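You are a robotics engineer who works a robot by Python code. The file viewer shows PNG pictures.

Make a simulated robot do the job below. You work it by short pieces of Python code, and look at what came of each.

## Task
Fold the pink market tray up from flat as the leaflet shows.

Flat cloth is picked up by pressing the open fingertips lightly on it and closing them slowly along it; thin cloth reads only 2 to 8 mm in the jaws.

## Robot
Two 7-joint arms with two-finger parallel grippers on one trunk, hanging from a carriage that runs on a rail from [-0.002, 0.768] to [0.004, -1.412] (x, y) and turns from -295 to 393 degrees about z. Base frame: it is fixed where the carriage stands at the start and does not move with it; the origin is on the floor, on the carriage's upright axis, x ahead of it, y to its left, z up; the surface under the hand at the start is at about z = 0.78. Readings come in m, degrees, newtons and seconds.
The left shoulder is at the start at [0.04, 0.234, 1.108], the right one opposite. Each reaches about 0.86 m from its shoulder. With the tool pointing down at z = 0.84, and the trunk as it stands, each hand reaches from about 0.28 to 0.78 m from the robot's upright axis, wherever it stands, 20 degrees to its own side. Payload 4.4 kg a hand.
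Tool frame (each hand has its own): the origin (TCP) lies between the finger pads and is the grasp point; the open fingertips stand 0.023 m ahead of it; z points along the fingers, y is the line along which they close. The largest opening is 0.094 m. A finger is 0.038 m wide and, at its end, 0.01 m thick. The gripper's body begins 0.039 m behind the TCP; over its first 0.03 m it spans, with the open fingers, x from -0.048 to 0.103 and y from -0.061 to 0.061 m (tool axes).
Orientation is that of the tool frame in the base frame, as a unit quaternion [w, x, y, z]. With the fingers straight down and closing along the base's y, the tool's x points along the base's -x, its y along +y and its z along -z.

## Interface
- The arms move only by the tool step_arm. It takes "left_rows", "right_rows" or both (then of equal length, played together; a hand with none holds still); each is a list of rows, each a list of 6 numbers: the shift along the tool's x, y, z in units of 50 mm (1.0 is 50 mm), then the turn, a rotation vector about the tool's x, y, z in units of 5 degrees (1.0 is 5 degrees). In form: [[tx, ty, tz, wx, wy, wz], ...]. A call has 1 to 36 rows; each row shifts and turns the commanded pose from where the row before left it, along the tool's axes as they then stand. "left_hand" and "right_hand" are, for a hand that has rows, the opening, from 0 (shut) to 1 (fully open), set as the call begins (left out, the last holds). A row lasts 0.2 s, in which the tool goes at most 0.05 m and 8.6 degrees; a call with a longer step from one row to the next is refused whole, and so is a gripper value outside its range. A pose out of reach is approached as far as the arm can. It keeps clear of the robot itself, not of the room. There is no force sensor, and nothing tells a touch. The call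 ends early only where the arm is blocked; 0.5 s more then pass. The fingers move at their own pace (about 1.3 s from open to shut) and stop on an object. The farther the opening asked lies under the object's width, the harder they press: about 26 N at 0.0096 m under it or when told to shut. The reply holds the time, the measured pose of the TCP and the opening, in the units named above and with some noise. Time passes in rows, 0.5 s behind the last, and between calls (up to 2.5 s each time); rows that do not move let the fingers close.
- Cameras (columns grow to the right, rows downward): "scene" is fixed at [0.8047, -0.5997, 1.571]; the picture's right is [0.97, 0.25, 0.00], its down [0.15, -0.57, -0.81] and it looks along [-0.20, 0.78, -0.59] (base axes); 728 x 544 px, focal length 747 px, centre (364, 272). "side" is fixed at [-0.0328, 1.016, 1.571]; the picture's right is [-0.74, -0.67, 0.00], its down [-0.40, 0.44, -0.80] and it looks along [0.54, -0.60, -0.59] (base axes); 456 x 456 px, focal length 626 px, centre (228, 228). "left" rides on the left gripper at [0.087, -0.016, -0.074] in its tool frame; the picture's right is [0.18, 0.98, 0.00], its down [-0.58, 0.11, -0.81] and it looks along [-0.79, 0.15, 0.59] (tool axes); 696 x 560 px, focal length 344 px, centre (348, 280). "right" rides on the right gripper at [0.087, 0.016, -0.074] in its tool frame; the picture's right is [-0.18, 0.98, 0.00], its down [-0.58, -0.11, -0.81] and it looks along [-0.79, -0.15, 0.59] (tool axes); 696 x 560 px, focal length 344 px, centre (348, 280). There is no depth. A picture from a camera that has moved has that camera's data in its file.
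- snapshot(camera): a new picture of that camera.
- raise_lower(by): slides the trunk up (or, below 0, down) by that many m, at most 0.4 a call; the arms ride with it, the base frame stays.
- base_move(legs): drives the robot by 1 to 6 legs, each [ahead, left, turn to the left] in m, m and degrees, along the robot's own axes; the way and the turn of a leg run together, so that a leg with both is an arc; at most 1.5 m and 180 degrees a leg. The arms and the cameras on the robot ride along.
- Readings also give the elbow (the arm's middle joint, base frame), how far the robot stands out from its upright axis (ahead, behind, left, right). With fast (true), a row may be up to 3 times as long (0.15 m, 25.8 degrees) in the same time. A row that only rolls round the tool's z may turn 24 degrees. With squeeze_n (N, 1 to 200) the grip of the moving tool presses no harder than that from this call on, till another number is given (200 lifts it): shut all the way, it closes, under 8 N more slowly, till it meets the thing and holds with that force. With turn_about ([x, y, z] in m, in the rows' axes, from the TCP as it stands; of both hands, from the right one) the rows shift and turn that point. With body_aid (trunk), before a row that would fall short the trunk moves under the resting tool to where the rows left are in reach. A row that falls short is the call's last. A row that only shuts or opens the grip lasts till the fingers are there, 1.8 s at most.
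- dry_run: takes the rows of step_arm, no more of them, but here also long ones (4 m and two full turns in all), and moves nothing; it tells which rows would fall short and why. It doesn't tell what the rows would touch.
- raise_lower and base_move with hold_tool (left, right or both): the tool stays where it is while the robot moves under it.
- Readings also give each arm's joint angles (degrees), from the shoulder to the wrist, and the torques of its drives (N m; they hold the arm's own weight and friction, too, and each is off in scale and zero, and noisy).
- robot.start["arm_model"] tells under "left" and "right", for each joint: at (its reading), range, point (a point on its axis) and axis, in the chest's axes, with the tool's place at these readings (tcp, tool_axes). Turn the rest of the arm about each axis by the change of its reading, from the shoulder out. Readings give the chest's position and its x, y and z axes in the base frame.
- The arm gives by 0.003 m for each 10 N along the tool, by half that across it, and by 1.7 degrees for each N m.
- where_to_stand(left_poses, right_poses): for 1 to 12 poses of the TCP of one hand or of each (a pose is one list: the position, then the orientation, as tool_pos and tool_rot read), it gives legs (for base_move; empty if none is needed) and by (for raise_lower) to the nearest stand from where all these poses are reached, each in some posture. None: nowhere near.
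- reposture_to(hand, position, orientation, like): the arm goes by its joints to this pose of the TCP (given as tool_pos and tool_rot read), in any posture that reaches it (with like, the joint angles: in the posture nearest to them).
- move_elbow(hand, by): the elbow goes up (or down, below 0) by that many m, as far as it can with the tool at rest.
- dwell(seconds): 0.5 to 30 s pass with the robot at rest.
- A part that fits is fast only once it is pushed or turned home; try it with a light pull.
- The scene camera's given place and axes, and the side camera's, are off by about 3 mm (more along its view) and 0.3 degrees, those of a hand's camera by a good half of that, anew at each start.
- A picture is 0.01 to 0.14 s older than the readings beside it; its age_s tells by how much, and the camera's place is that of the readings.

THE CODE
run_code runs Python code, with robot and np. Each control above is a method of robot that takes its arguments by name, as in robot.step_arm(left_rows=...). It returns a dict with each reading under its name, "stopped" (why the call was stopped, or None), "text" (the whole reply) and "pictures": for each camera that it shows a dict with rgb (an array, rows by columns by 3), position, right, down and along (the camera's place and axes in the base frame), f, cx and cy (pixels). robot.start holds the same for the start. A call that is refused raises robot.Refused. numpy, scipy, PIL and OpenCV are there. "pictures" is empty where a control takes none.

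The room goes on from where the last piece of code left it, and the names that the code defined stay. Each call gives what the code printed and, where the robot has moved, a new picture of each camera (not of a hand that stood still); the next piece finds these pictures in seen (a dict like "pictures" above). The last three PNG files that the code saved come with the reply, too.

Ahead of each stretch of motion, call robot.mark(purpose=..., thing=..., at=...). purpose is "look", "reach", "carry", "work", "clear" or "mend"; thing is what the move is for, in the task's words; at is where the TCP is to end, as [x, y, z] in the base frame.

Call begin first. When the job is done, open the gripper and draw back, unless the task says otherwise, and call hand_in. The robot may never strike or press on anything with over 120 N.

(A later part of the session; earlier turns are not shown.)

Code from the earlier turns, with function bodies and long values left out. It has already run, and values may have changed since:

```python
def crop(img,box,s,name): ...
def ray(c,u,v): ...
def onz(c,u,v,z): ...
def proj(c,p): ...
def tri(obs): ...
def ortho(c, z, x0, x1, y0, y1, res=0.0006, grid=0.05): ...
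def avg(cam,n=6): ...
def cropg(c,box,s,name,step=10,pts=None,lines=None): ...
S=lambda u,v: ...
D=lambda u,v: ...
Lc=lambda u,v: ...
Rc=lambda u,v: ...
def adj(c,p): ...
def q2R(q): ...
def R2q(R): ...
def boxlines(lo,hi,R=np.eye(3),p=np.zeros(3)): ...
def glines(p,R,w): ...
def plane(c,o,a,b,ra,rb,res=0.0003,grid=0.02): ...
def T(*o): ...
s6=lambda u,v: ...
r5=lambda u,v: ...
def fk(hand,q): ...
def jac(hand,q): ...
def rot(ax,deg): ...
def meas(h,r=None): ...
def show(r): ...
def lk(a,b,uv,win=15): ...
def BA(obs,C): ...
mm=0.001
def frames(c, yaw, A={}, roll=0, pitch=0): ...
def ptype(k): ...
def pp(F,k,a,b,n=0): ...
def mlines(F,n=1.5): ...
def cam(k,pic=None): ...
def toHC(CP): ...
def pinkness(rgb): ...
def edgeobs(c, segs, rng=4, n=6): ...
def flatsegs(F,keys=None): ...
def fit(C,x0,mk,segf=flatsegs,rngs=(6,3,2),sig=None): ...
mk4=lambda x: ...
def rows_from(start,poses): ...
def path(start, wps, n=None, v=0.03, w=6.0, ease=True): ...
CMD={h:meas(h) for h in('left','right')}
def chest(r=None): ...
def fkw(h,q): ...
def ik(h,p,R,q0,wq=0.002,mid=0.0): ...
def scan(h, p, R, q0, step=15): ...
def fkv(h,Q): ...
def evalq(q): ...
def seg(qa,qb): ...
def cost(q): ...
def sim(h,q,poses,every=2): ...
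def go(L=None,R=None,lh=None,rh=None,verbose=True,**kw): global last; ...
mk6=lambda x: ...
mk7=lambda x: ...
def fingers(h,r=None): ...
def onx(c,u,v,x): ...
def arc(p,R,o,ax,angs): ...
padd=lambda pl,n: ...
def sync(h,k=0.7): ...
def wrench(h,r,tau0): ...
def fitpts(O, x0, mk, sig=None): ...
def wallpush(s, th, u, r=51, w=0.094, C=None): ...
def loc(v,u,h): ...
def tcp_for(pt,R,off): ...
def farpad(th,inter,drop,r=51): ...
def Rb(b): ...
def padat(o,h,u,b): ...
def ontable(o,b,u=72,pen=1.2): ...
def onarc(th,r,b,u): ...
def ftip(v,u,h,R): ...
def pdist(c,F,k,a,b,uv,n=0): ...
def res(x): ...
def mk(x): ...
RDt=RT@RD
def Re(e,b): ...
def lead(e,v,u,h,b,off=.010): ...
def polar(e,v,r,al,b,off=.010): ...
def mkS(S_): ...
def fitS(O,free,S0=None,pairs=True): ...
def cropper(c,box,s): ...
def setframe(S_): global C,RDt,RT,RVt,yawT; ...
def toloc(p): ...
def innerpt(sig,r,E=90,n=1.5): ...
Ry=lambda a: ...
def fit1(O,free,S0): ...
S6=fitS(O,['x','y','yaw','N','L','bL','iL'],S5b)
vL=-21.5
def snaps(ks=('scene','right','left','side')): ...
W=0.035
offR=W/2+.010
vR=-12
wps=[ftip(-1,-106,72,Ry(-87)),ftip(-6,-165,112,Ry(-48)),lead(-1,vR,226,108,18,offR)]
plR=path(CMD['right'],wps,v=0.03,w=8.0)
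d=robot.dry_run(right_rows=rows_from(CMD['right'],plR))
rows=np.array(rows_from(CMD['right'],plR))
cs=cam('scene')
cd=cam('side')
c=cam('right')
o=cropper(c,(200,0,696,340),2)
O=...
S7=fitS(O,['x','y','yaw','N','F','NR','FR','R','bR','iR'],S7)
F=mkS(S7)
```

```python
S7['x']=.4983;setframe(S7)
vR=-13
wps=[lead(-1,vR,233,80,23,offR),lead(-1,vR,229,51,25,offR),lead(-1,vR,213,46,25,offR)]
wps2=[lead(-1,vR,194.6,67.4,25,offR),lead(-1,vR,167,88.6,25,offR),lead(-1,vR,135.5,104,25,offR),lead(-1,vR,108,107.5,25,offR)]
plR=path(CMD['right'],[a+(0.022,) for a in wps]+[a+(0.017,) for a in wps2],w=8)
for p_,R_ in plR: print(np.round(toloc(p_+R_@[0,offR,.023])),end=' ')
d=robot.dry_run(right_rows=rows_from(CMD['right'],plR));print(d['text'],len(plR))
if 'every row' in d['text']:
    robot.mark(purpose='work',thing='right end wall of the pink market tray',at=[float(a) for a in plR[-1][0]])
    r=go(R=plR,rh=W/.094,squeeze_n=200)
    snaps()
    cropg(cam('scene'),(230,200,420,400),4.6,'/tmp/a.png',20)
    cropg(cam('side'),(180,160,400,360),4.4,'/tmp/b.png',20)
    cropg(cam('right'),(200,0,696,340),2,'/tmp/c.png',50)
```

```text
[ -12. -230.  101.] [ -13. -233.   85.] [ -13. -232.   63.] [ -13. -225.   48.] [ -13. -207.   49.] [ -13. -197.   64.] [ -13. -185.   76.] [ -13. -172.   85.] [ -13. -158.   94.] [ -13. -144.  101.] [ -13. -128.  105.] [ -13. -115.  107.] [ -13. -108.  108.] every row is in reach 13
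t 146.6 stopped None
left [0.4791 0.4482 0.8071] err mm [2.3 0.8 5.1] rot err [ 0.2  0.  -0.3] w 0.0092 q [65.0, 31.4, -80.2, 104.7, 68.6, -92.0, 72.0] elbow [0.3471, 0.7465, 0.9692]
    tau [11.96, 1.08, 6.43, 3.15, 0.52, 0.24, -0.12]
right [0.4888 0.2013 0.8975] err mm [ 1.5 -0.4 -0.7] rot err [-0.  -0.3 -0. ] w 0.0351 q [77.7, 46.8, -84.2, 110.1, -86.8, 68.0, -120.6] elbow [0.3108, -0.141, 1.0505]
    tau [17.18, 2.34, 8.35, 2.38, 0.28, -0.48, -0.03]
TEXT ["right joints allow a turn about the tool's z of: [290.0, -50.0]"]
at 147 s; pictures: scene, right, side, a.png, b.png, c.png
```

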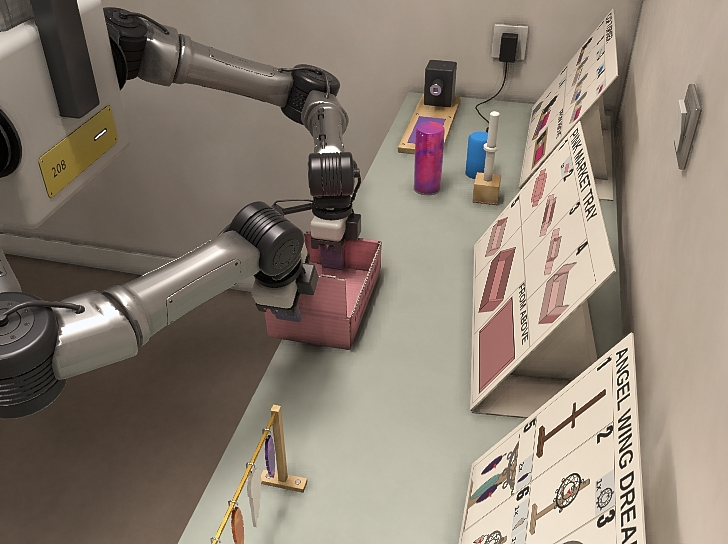

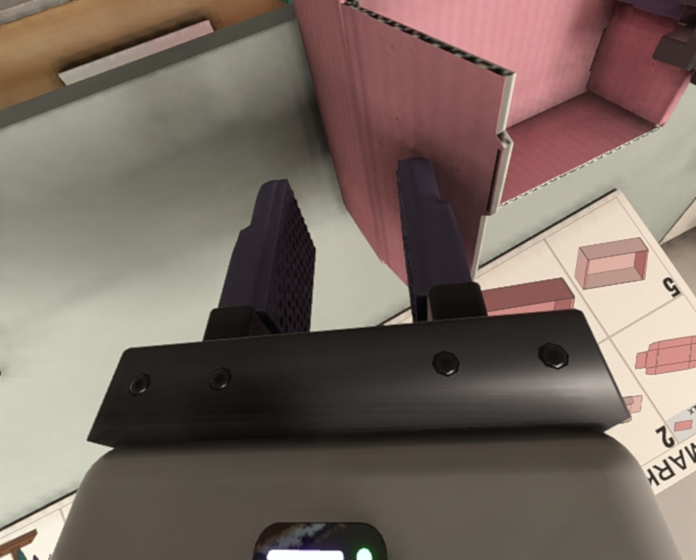

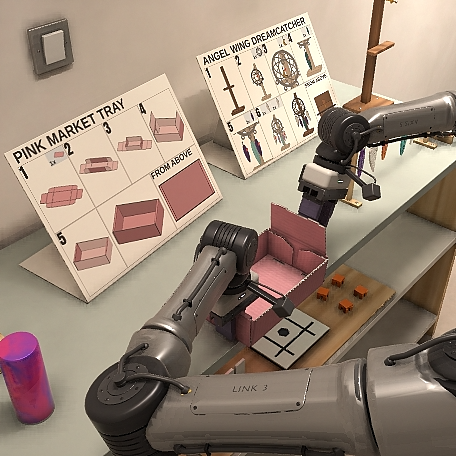

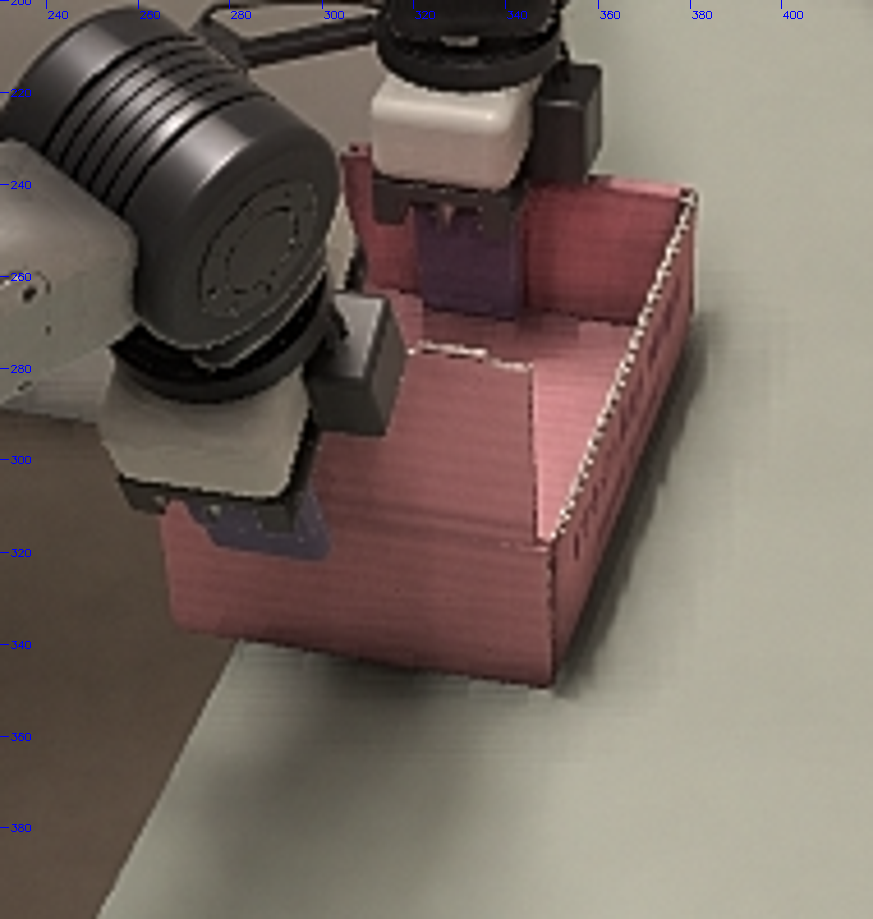

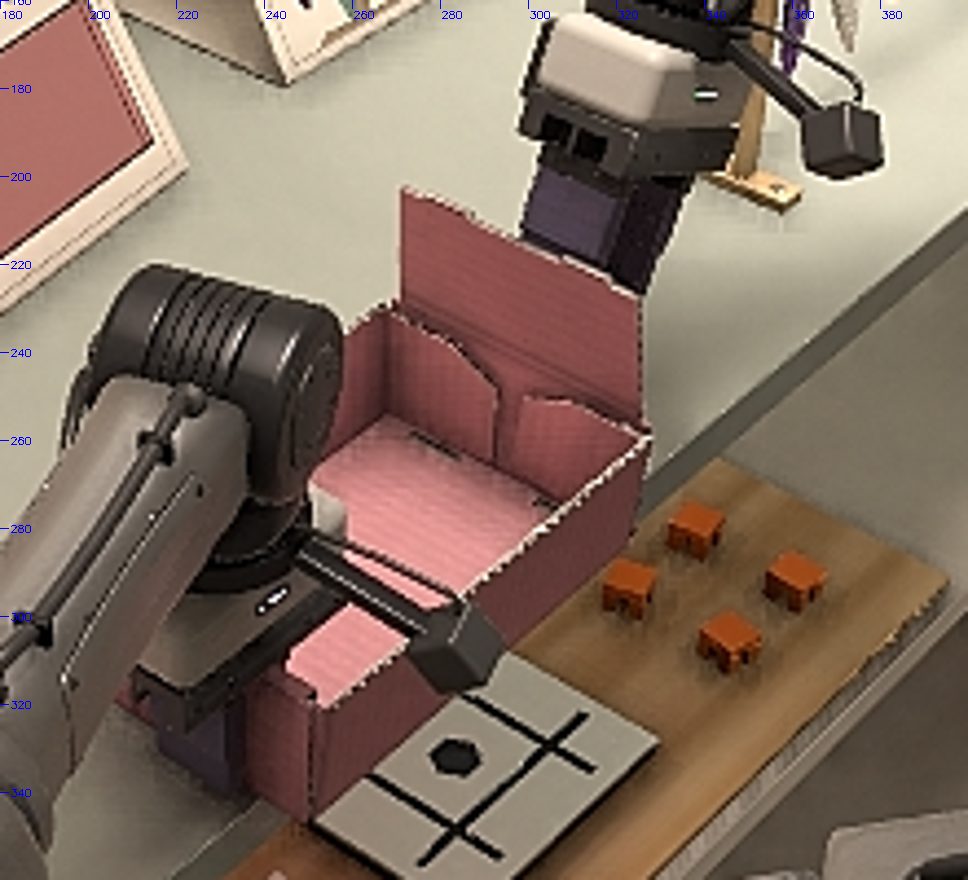

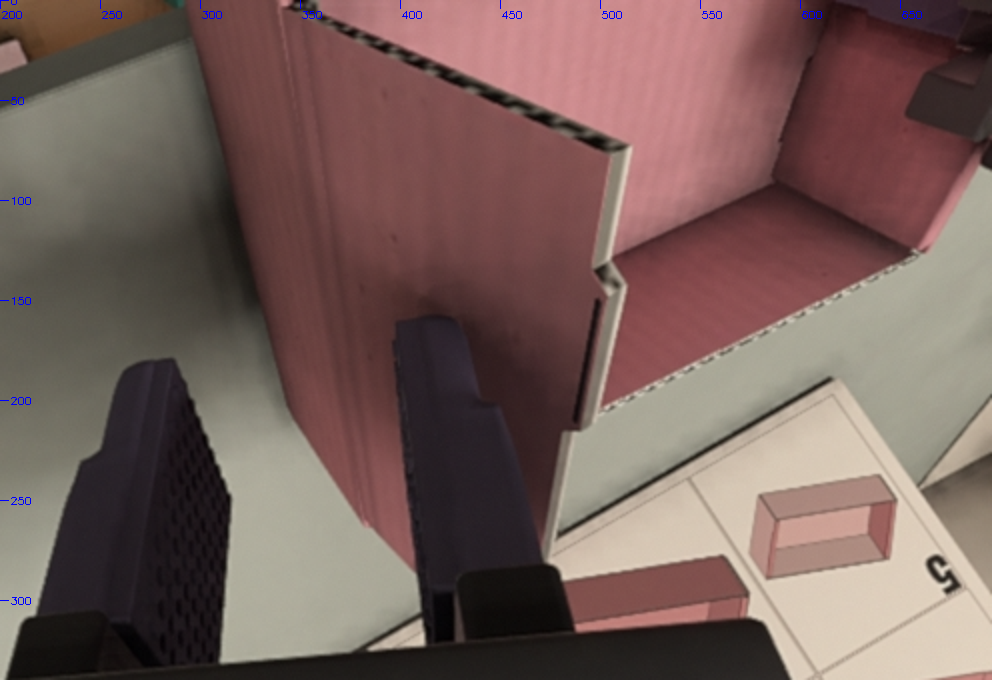

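```python
cs=cam('scene');o=cropper(cs,(230,200,420,400),4.6)
O=[o(532,367,'iR',61,61,0),o(549,546,'R',64,67.5,-1.5),o(552,687,'R',0,67.5,-1.5),o(174,627,'R',0,-67.5,-1.5),o(692,198,'F',62,104.5,0)]
cd=cam('side');o=cropper(cd,(180,160,400,360),4.4)
O+=[o(402,189,'iR',61,61,1.5),o(639,297,'iR',61,-61,0),o(651,438,'N',62,-104.5,0),o(385,306,'F',62,-104.5,0),o(310,822,'L',0,-67.5,-1.5),o(323,708,'N',62,104.5,0),o(524,396,'NR',62.5,44.5,0),o(498,386,'FR',62.5,44.5,0)]
c=cam('right');o=cropper(c,(200,0,696,340),2)
O+=[o(609,152,'iR',61,-61,-1.5),o(581,431,'iR',64,-24,-1.5),o(363,525,'R',64,67.5,-1.5),o(290,410,'R',0,67.5,-1.5),o(920,254,'F',62,99.5,0),o(773,183,'B',65.5,100,1.5)]
S8=dict(S7);S8.update(R=88,NR=90,FR=90)
S8=fitS(O,['x','y','yaw','N','F','NR','FR','R','bR','iR'],S8)
F=mkS(S8)
print('ear tops',toloc(pp(F,'NR',38,58)),toloc(pp(F,'FR',38,58)),'hinge',toloc(F['bR'][0]))
p,R=meas('right');print(toloc(p+R@[0,offR,.023]))
cropg(c,(200,0,696,340),2,'/tmp/c.png',50,lines=mlines(F,-1.5)+fingers('right'))
```

```text
{'x': 0.498, 'y': 0.3443, 'yaw': 1.1, 'N': 86.5, 'F': 89.5, 'NR': 86.7, 'FR': 86.2, 'R': 86.7, 'bR': 4.3, 'iR': 5.7}
res [0.9 1.3 0.4 0.9 2.3 1.9 0.9 2.  0.8 1.9 2.1 0.2 1.9 1.3 0.6 1.8 2.2 2.8 0.5]
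ear tops [ -32.4683 -107.2825   59.8447] [  29.8314 -107.2943   57.9729] hinge [   0.2389 -111.6724   63.5065]
[ -11.4427 -108.4349  106.7506]
at 147 s; pictures: c.png
```

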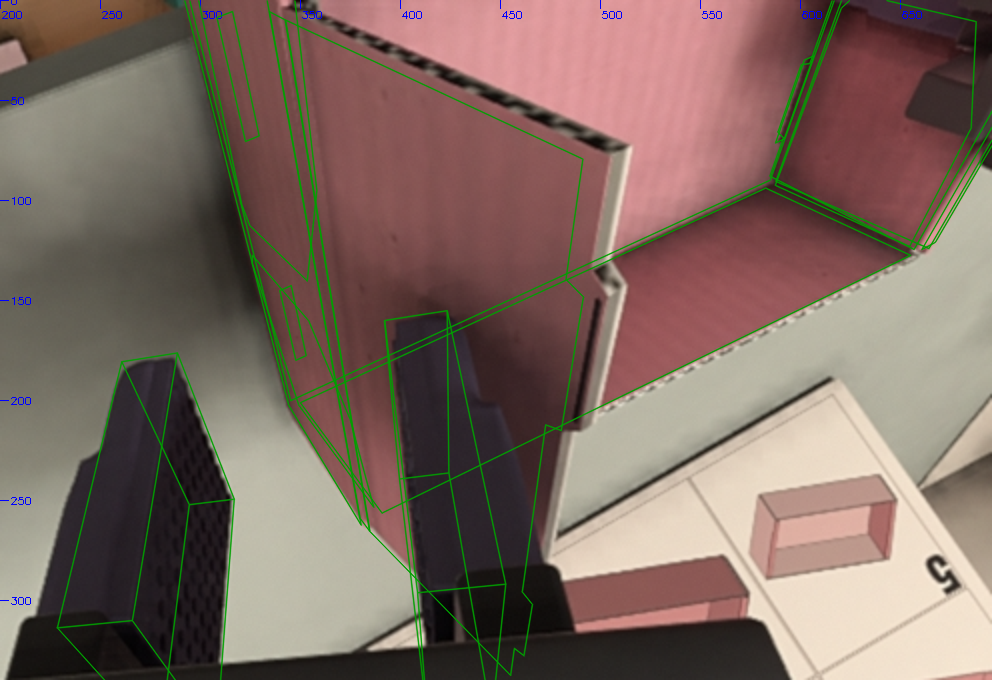

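```python
wps=[lead(-1,vR,89.7,100.5,25,offR),lead(-1,vR,75.5,85.5,25,offR),lead(-1,vR,80.5,72,23,W/2),lead(-1,vR,78.5,61,18,W/2),lead(-1,vR,77.0,48,10,W/2)]
plR=path(CMD['right'],wps,v=0.010,w=5)
for p_,R_ in plR: print(np.round(toloc(p_+R_@[0,W/2,.023])),np.round(toloc(p_+R_@[0,-W/2,.023])))
d=robot.dry_run(right_rows=rows_from(CMD['right'],plR));print(d['text'],len(plR))
if 'every row' in d['text']:
    robot.mark(purpose='work',thing='right inner wall of the pink market tray',at=[float(a) for a in plR[-1][0]])
    r=go(R=plR)
    snaps()
    cropg(cam('scene'),(230,200,420,400),4.6,'/tmp/a.png',20)
    cropg(cam('side'),(180,160,400,360),4.4,'/tmp/b.png',20)
    cropg(cam('right'),(200,0,696,340),2,'/tmp/c.png',50)
```

```text
[ -13. -113.  102.] [ -13. -145.   88.]
[ -13. -106.  100.] [ -13. -138.   85.]
[-13. -98.  96.] [ -13. -130.   81.]
[-13. -92.  90.] [ -13. -123.   76.]
[-13. -86.  83.] [ -13. -118.   68.]
[-13. -82.  75.] [ -13. -114.   61.]
[-13. -79.  65.] [ -13. -112.   53.]
[-13. -78.  57.] [ -13. -112.   47.]
[-13. -77.  50.] [ -13. -111.   43.]
[-13. -77.  48.] [ -13. -111.   42.]
every row is in reach 10
t 149.0 stopped None
left [0.4791 0.4482 0.8071] err mm [2.3 0.8 5.1] rot err [ 0.2  0.  -0.3] w 0.0092 q [65.0, 31.4, -80.2, 104.8, 68.6, -92.0, 72.1] elbow [0.3471, 0.7465, 0.9692]
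    tau [11.93, 1.7, 7.0, 2.81, 0.18, 0.23, -0.09]
right [0.4878 0.2459 0.85  ] err mm [ 1.1 -0.2  0.9] rot err [ 0.3 -0.1  0.1] w 0.0352 q [78.8, 35.2, -91.3, 106.4, -97.4, 75.5, -110.0] elbow [0.3567, -0.0776, 1.0421]
    tau [17.55, 1.32, 5.96, 3.04, -0.09, 0.22, 0.0]
TEXT ["right joints allow a turn about the tool's z of: [280.0, -60.0]"]
at 149 s; pictures: scene, right, side, a.png, b.png, c.png
```

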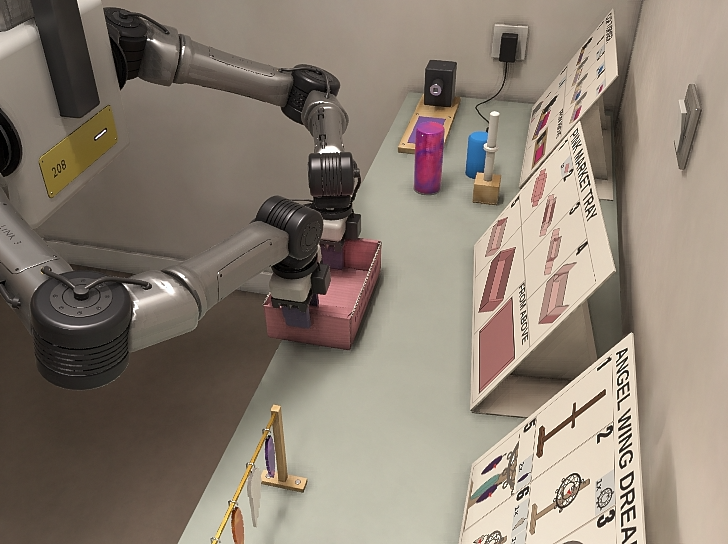

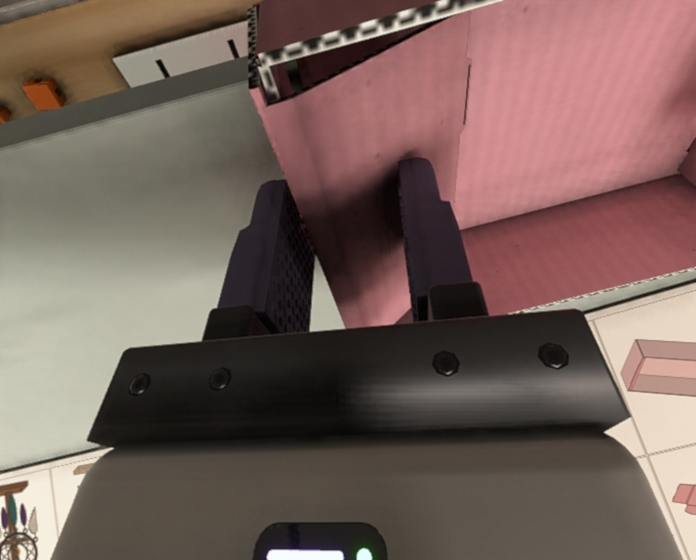

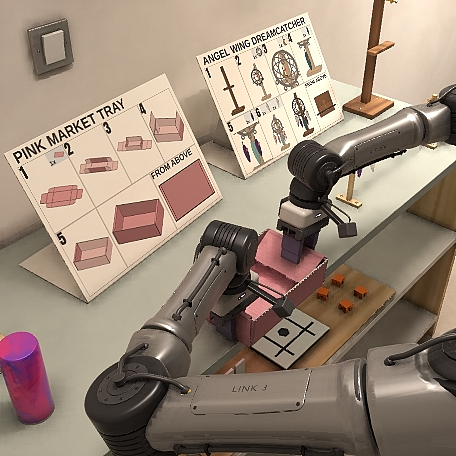

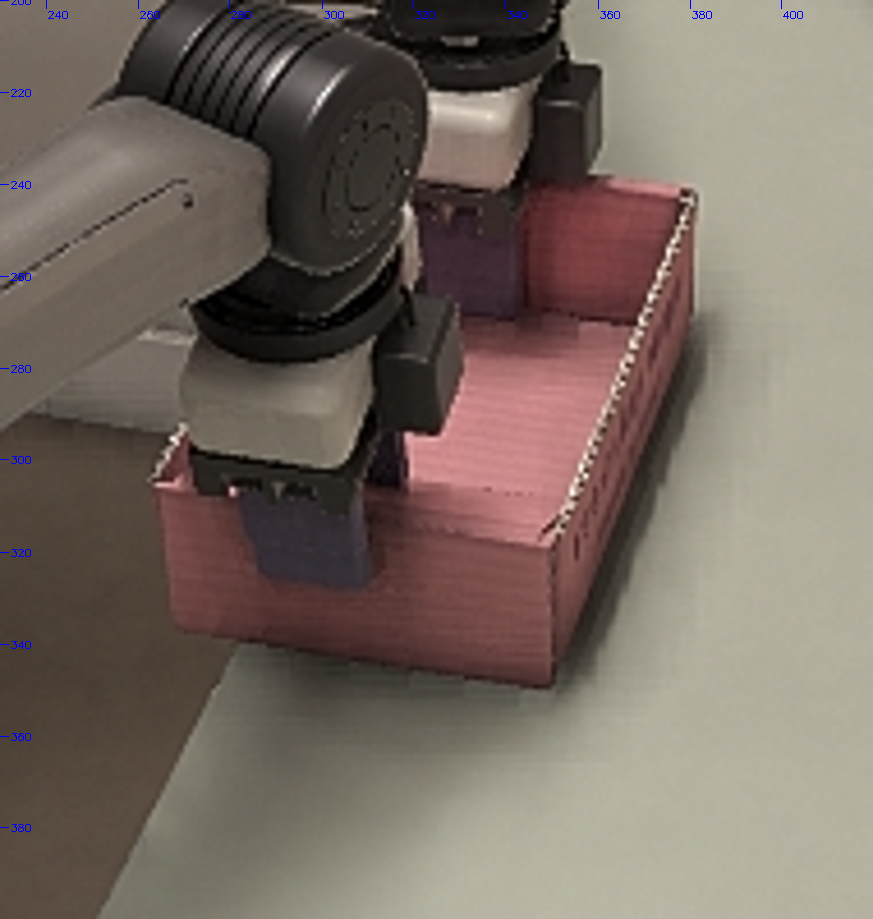

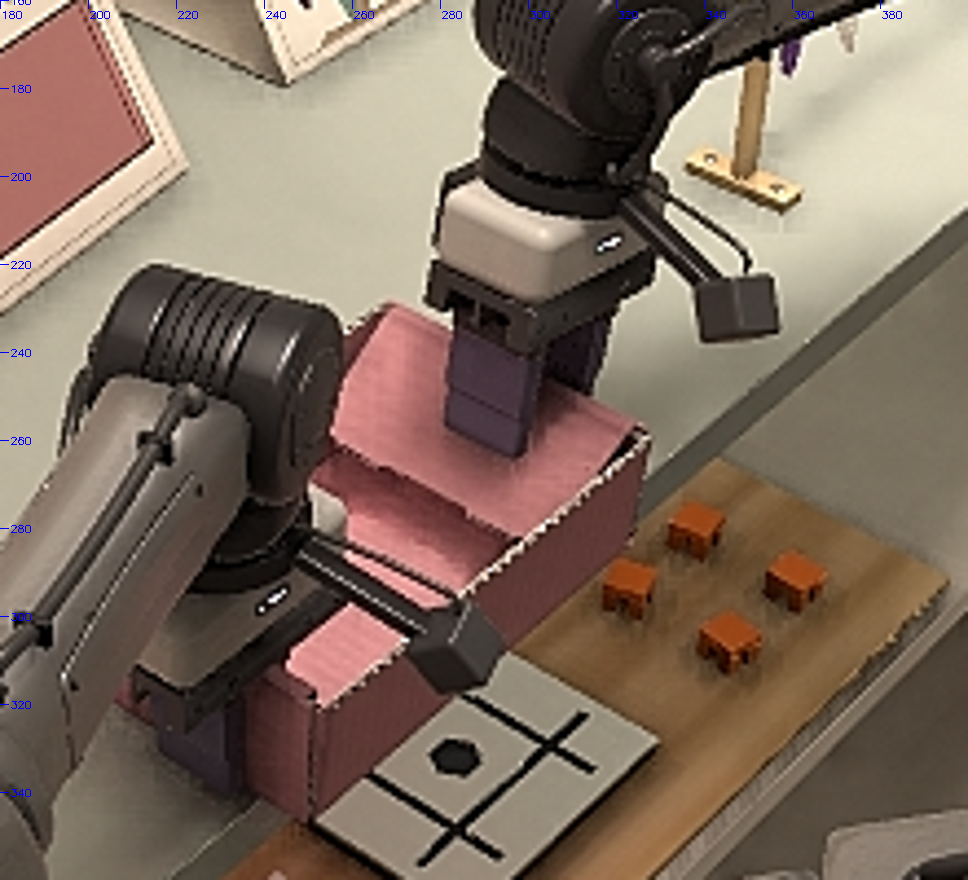

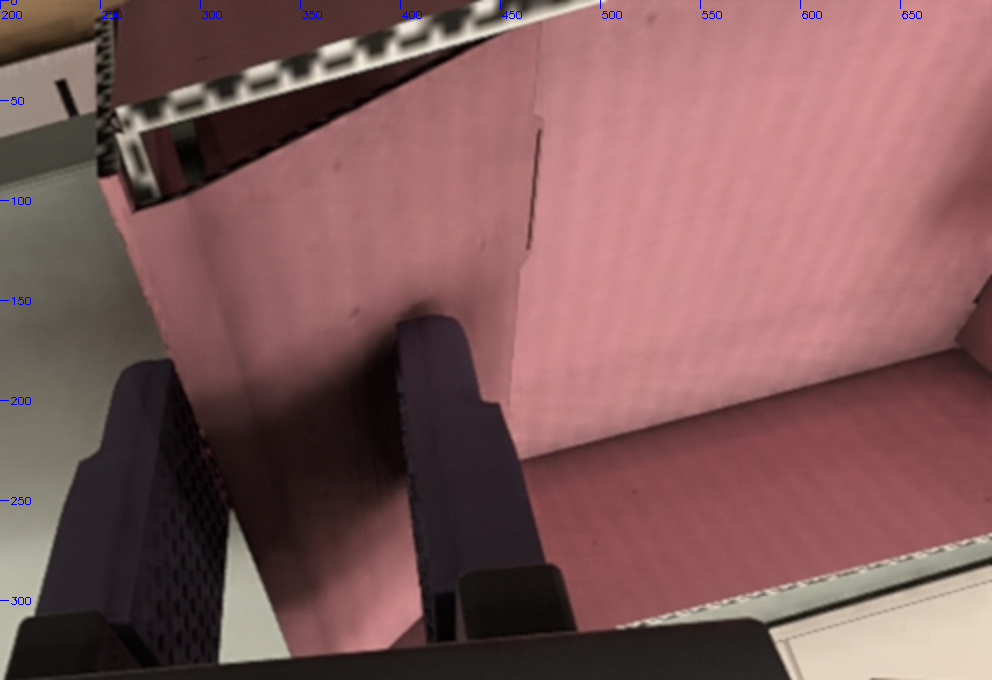

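```python
W=0.022
pl=[lead(-1,vR,88.3,43,7,W/2),lead(-1,vR,89,35,3.5,W/2),lead(-1,vR,89,26,1,W/2),lead(-1,vR,89,20,0,W/2)]
robot.mark(purpose='work',thing='right inner wall of the pink market tray, tabs into slots',at=[float(a) for a in ftip(vR,-105,21,RDt)[0]])
r=go(R=pl,rh=W/0.094)
ok=r['stopped'] is None and r['right_gripper_width']<0.026 and np.linalg.norm(meas('right')[0]-CMD['right'][0])<0.006
if ok:
    r=go(R=[ftip(vR,-103.5,21,RDt),ftip(vR,-105.2,21.5,RDt)],rh=0)
snaps()
cropg(cam('scene'),(230,200,420,400),4.6,'/tmp/a.png',20)
cropg(cam('side'),(180,160,400,360),4.4,'/tmp/b.png',20)
cropg(cam('right'),(170,0,570,340),2.6,'/tmp/c.png',20)
print(toloc(meas('right')[0]))
```

```text
t 150.1 stopped None
left [0.4799 0.4484 0.8066] err mm [3.1 1.  4.6] rot err [ 0.2  0.  -0.3] w 0.0092 q [65.0, 31.4, -80.2, 104.8, 68.6, -91.9, 72.1] elbow [0.3471, 0.7465, 0.9692]
    tau [11.6, 1.53, 7.01, 2.43, 0.38, 0.04, -0.16]
right [0.4885 0.2446 0.8274] err mm [1.8 0.3 2.9] rot err [-0.1 -0.  -0. ] w 0.0233 q [79.6, 30.8, -95.7, 103.8, -101.4, 81.5, -106.8] elbow [0.3693, -0.0589, 1.0417]
    tau [17.98, 2.48, 6.46, 1.95, -0.35, 0.23, -0.03]
TEXT ["right joints allow a turn about the tool's z of: [290.0, -60.0]"]
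t 151.3 stopped None
left [0.4798 0.4483 0.8067] err mm [3.  0.9 4.7] rot err [ 0.2  0.  -0.3] w 0.0092 q [65.0, 31.4, -80.2, 104.8, 68.6, -92.0, 72.1] elbow [0.3471, 0.7465, 0.9692]
    tau [11.59, 1.12, 7.01, 2.87, 0.33, 0.36, -0.13]
right [0.4881 0.2391 0.8284] err mm [ 1.3 -0.   2.4] rot err [-0.2 -0.  -0.2] w 0.0089 q [79.8, 31.6, -95.7, 104.2, -101.4, 81.7, -107.0] elbow [0.3658, -0.0646, 1.0452]
    tau [17.15, 1.82, 6.67, 2.9, -0.1, -0.19, -0.02]
TEXT ["right joints allow a turn about the tool's z of: [290.0, -60.0]"]
[ -11.6854 -105.2653   46.9   ]
at 151 s; pictures: scene, right, side, a.png, b.png, c.png
```

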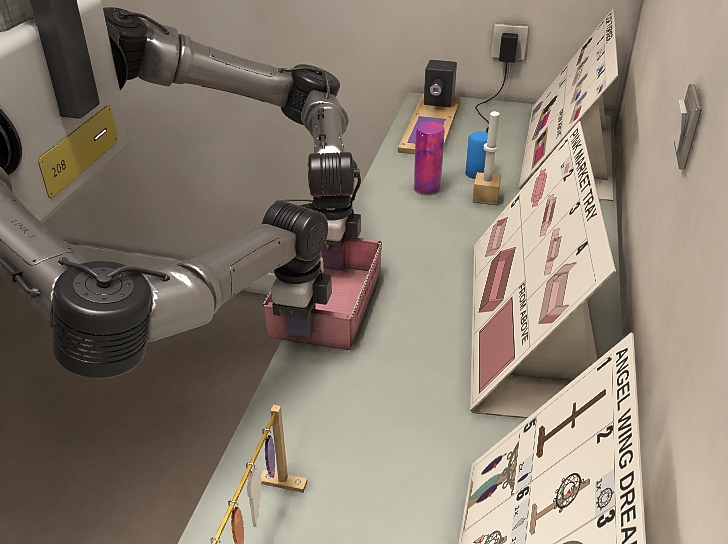

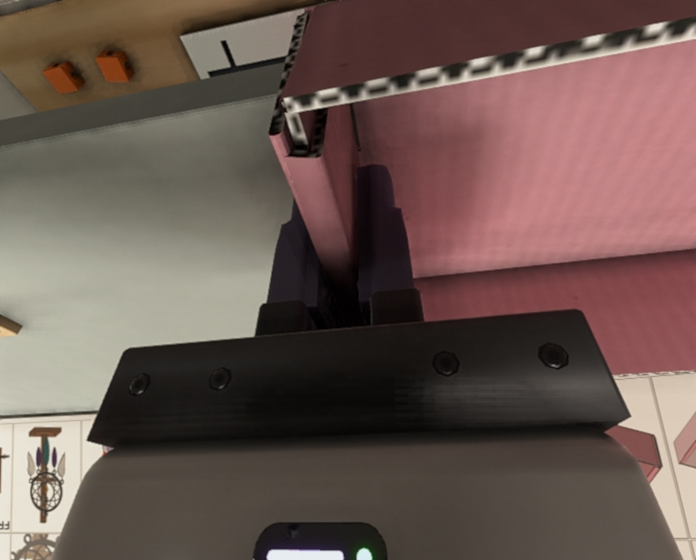

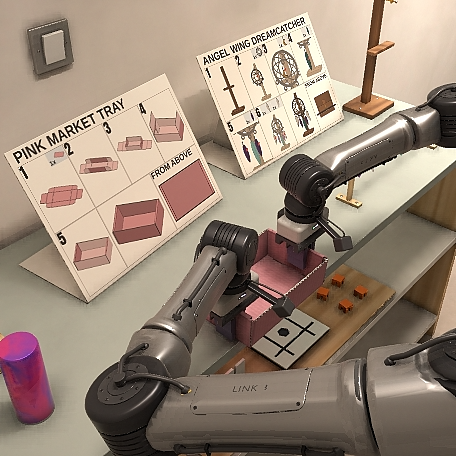

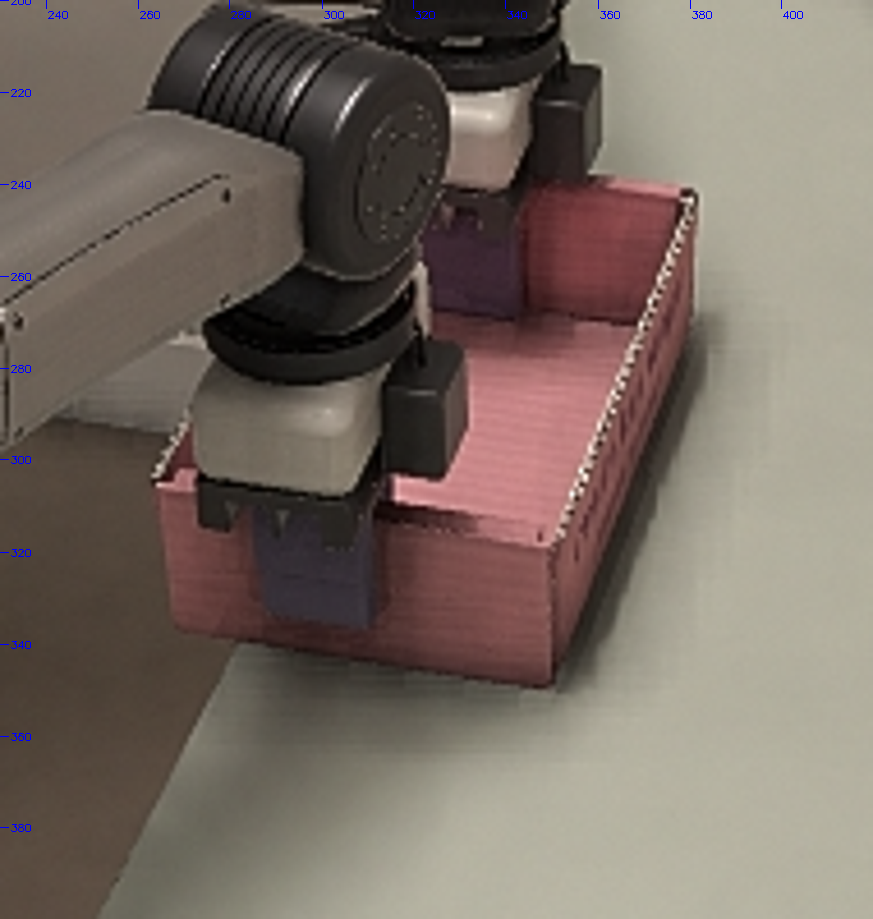

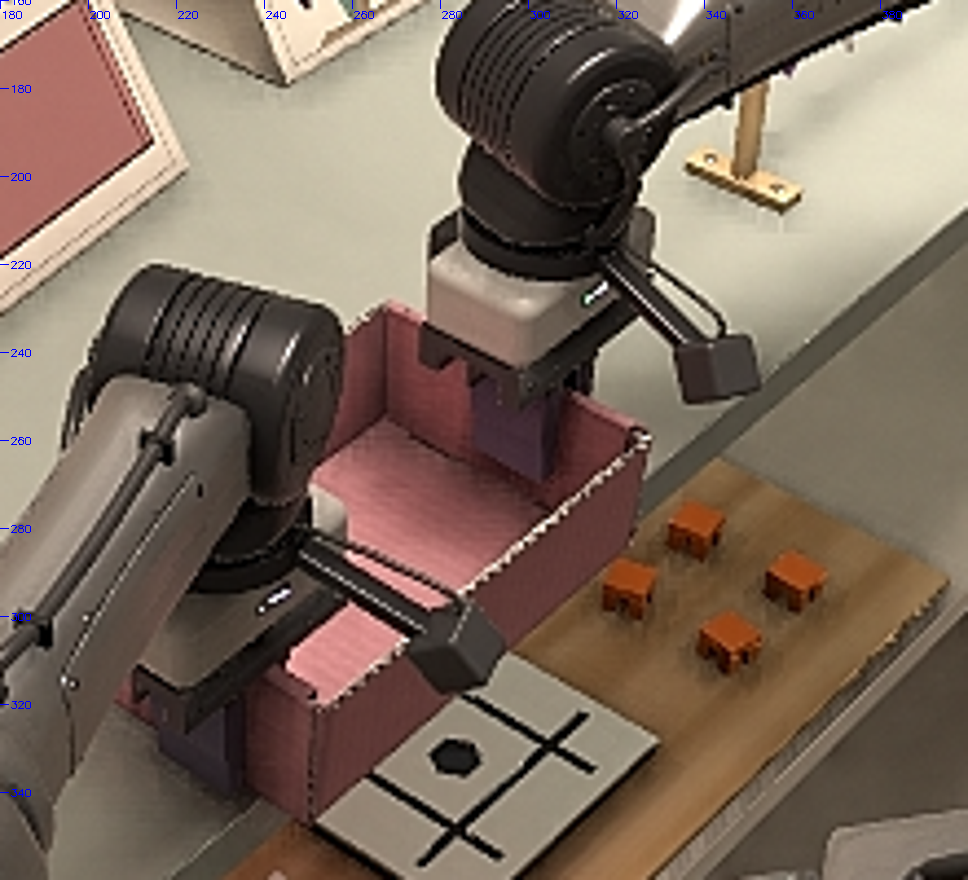

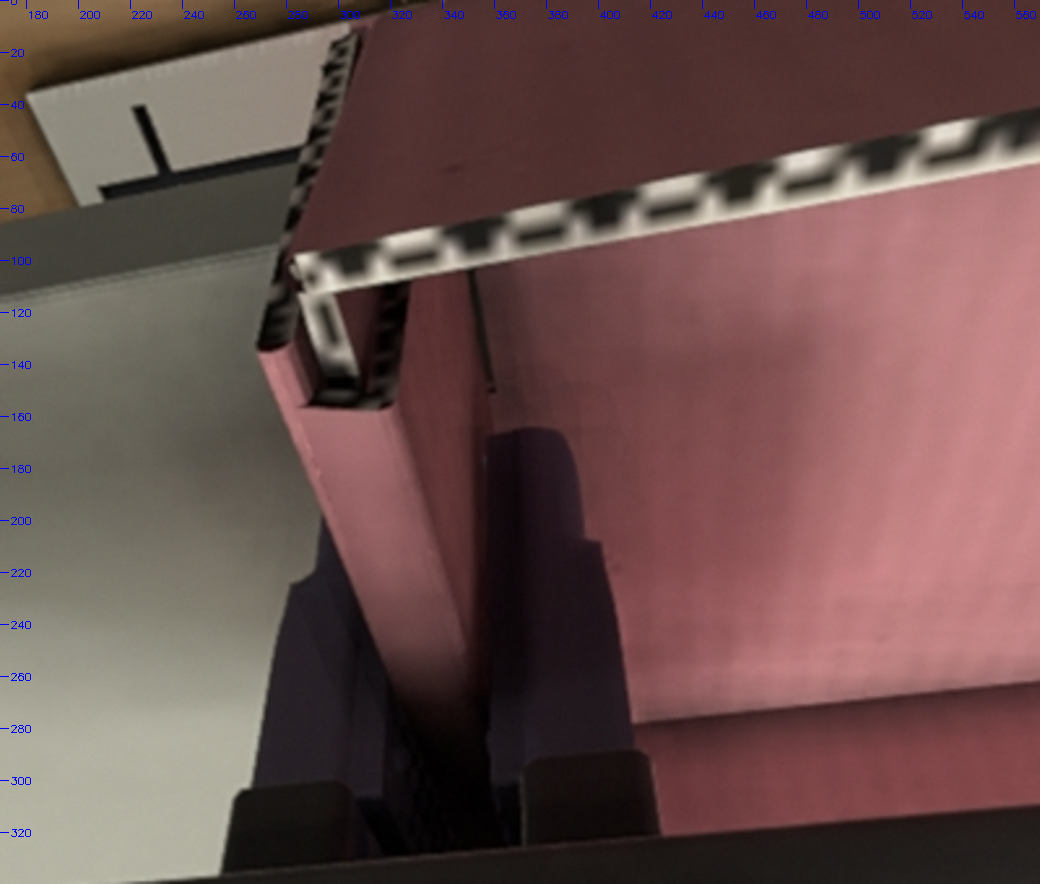

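```python
pl=[ftip(vR,-105,h,RDt) for h in(18,12,6,2,-1,-3.5)]
robot.mark(purpose='work',thing='top of the right inner wall, tabs into slots',at=[float(a) for a in ftip(vR,-105,-5.5,RDt)[0]])
r=go(R=pl,rh=0,squeeze_n=9)
r=go(R=[ftip(vR,-105,h,RDt) for h in(-4.5,-5.5)],rh=0,squeeze_n=200)
snaps()
cropg(cam('scene'),(230,200,420,400),4.6,'/tmp/a.png',20)
cropg(cam('side'),(180,160,400,360),4.4,'/tmp/b.png',20)
cropg(cam('right'),(220,130,380,310),5.5,'/tmp/c.png',10)
print(toloc(meas('right')[0]))
```

```text
t 152.8 stopped None
left [0.4798 0.4483 0.8067] err mm [3.  0.9 4.7] rot err [ 0.3  0.  -0.3] w 0.0092 q [65.0, 31.4, -80.2, 104.8, 68.6, -92.0, 72.1] elbow [0.3471, 0.7465, 0.9692]
    tau [12.03, 0.96, 7.37, 2.64, 0.21, 0.61, -0.15]
right [0.4897 0.2377 0.8057] err mm [ 2.9 -1.6  4.7] rot err [-0.2 -0.2 -0.1] w 0.0097 q [78.0, 31.1, -96.6, 102.8, -103.3, 80.1, -107.4] elbow [0.3624, -0.0584, 1.0308]
    tau [12.82, 0.12, 4.24, 2.59, -0.08, -0.57, -0.07]
TEXT ["right joints allow a turn about the tool's z of: [300.0, -60.0]"]
t 153.4 stopped None
left [0.4798 0.4483 0.8067] err mm [3.  0.9 4.7] rot err [ 0.3  0.  -0.3] w 0.0092 q [65.0, 31.4, -80.3, 104.9, 68.6, -92.0, 72.1] elbow [0.3471, 0.7465, 0.9692]
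    tau [12.27, 1.32, 7.21, 2.9, -0.16, 0.73, -0.02]
right [0.4897 0.2378 0.8054] err mm [ 2.9 -1.5  6.4] rot err [-0.2 -0.2 -0.1] w 0.0089 q [77.9, 31.1, -96.7, 102.8, -103.4, 80.0, -107.3] elbow [0.3667, -0.0553, 1.031]
    tau [11.3, 0.45, 2.75, 2.58, -0.2, -0.38, 0.13]
TEXT ["right joints allow a turn about the tool's z of: [300.0, -60.0]"]
[ -10.1039 -106.5878   23.9   ]
at 153 s; pictures: scene, right, side, a.png, b.png, c.png
```

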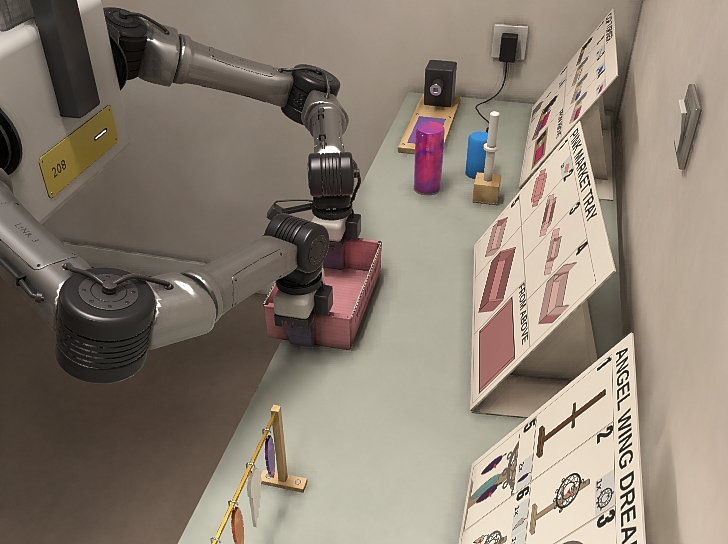

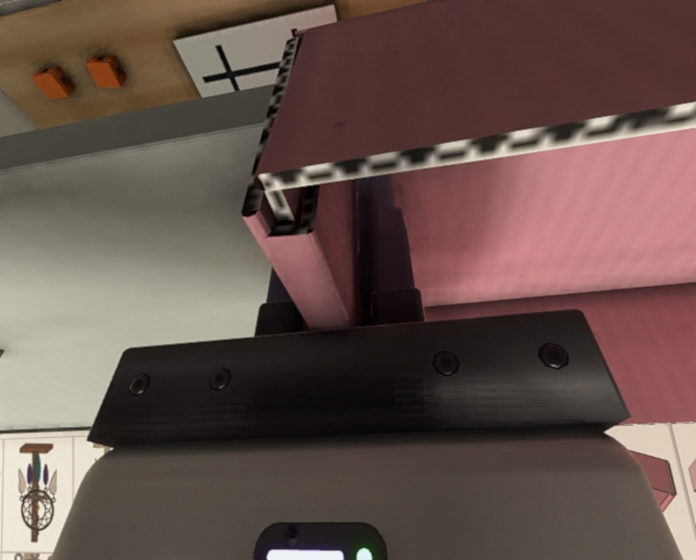

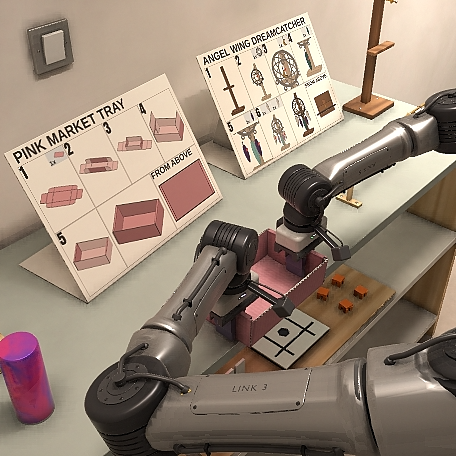

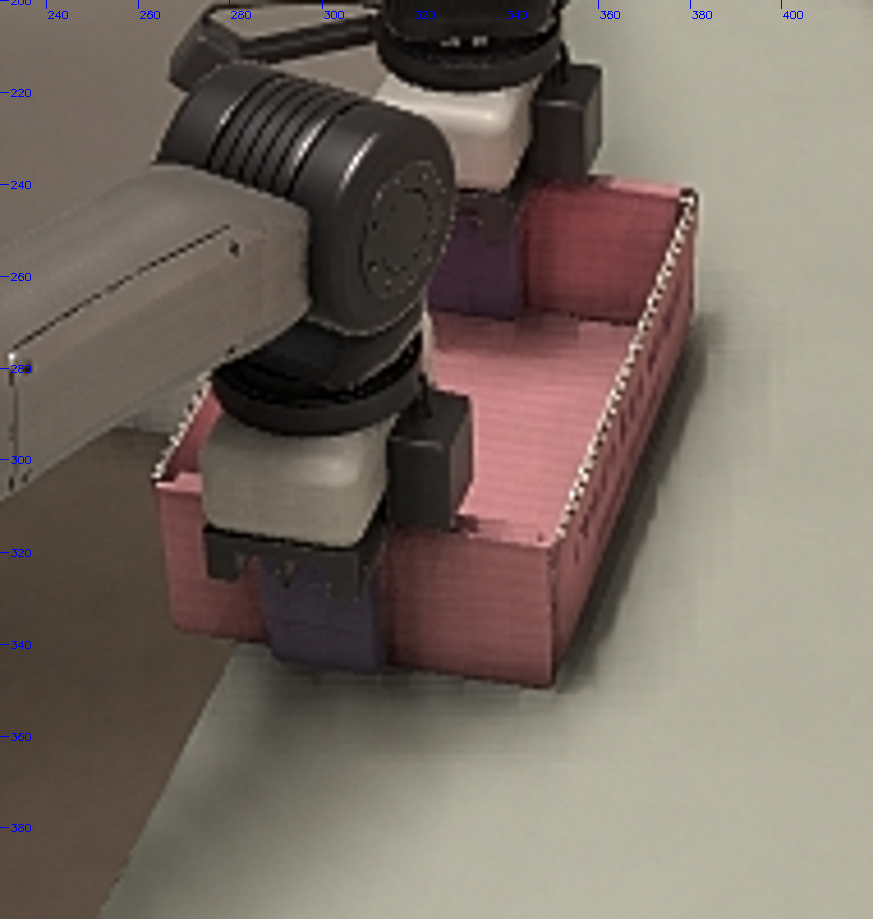

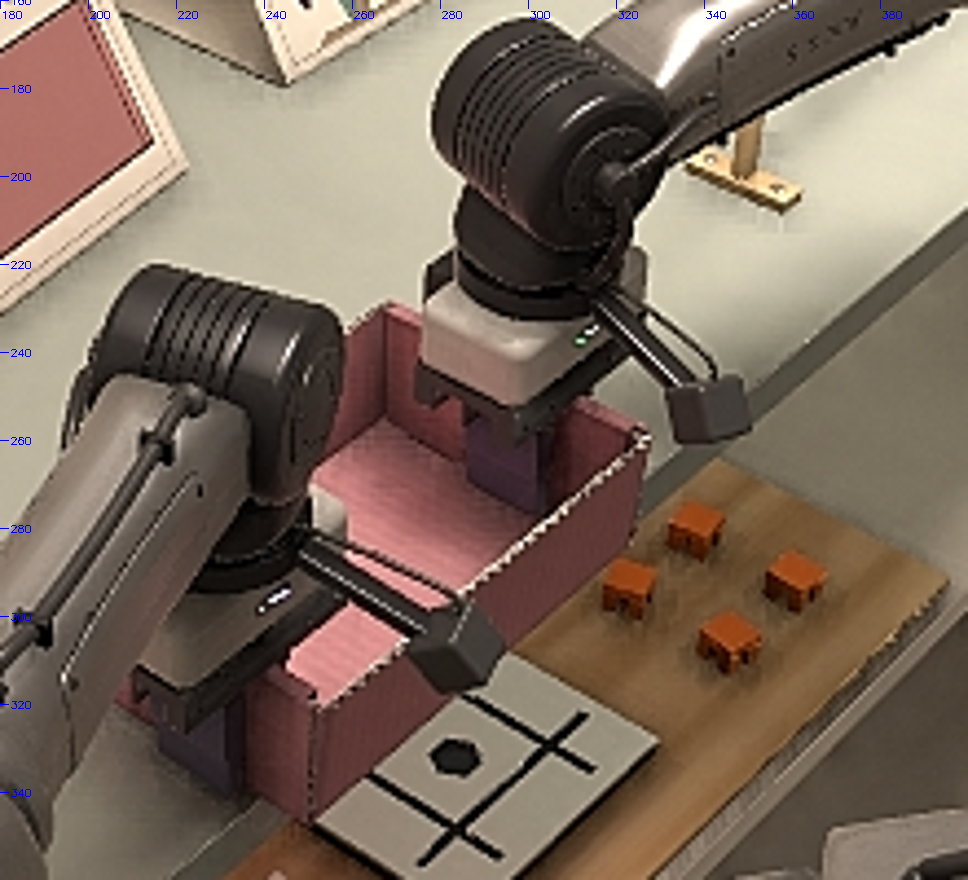

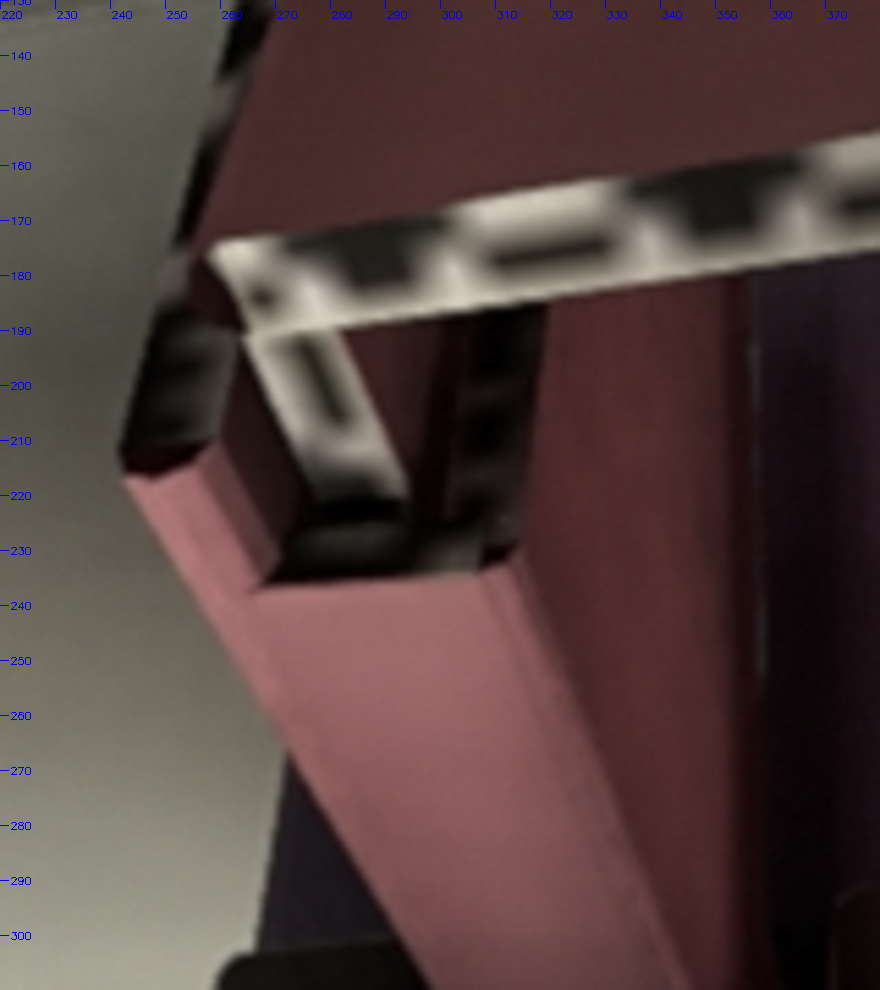

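```python
def carry(h):
    p0,R0=CMD[h];pm,_=meas(h);b=np.array([p0[0],p0[1],pm[2]])
    wps=[(b+[.002,0,.006],R0),(b+[.035,0,.010],R0),(b+[.068,0,.005],R0),(b+[.070,0,-.005],R0)]
    return path(CMD[h],wps,n=8)
plL,plR=carry('left'),carry('right')
for a,b in zip(plL,plR): print(np.round(a[0],4),np.round(b[0],4),np.round(a[0]-b[0],4))
```

```text
[0.4774 0.4474 0.8086] [0.4873 0.2393 0.8059] [-0.0098  0.2081  0.0027]
[0.4819 0.4474 0.814 ] [0.4908 0.2393 0.8124] [-0.0089  0.2081  0.0016]
[0.4958 0.4474 0.816 ] [0.5043 0.2393 0.8146] [-0.0085  0.2081  0.0014]
[0.5116 0.4474 0.8167] [0.5207 0.2393 0.8154] [-0.0091  0.2081  0.0013]
[0.5271 0.4474 0.8159] [0.5364 0.2393 0.8147] [-0.0092  0.2081  0.0012]
[0.5412 0.4474 0.8135] [0.5509 0.2393 0.8123] [-0.0097  0.2081  0.0012]
[0.5461 0.4474 0.8081] [0.5561 0.2393 0.807 ] [-0.0099  0.2081  0.0012]
[0.5468 0.4474 0.8017] [0.5568 0.2393 0.8004] [-0.0099  0.2081  0.0013]
at 153 s; pictures: none, as the robot has not moved
```

```python
D=np.array([[0.3,0,1.5],[4,0,7],[17,0,10],[35,0,10.5],[53,0,9.5],[66,0,6],[70,0,1],[70,0,-3],[70,0,-5.5]])*mm
def carry(h):
    p0,R0=CMD[h];pm,_=meas(h);b=np.array([p0[0],p0[1],pm[2]]);return [(b+d_,R0) for d_ in D]
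plL,plR=carry('left'),carry('right')
d=robot.dry_run(left_rows=rows_from(CMD['left'],plL),right_rows=rows_from(CMD['right'],plR));print(d['text'])
if 'every row' in d['text']:
    robot.mark(purpose='carry',thing='pink market tray',at=[float(a) for a in plR[-1][0]])
    r=go(L=plL,R=plR)
    snaps()
    cropg(cam('scene'),(280,200,480,410),4.4,'/tmp/a.png',20)
    cropg(cam('side'),(150,150,370,350),4.4,'/tmp/b.png',20)
```

```text
every row is in reach
t 155.4 stopped None
left [0.548  0.4476 0.8066] err mm [1.2 0.2 5.4] rot err [ 0.3  0.  -0.4] w 0.0092 q [67.5, 26.5, -79.5, 89.1, 69.9, -90.0, 61.5] elbow [0.3662, 0.7185, 0.9814]
    tau [13.69, -2.1, 7.63, 2.67, -0.1, 1.52, -0.04]
right [0.5581 0.2385 0.8062] err mm [ 1.3 -0.8  6.3] rot err [-0.5 -0.2 -0.3] w 0.0089 q [78.4, 26.1, -95.2, 86.8, -100.5, 79.4, -118.5] elbow [0.3806, -0.0283, 1.0381]
    tau [14.38, -2.5, 4.69, 1.6, -0.46, -1.31, 0.09]
TEXT ["left joints allow a turn about the tool's z of: [230.0, -130.0]", "right joints allow a turn about the tool's z of: [310.0, -50.0]"]
at 155 s; pictures: scene, right, left, side, a.png, b.png
```

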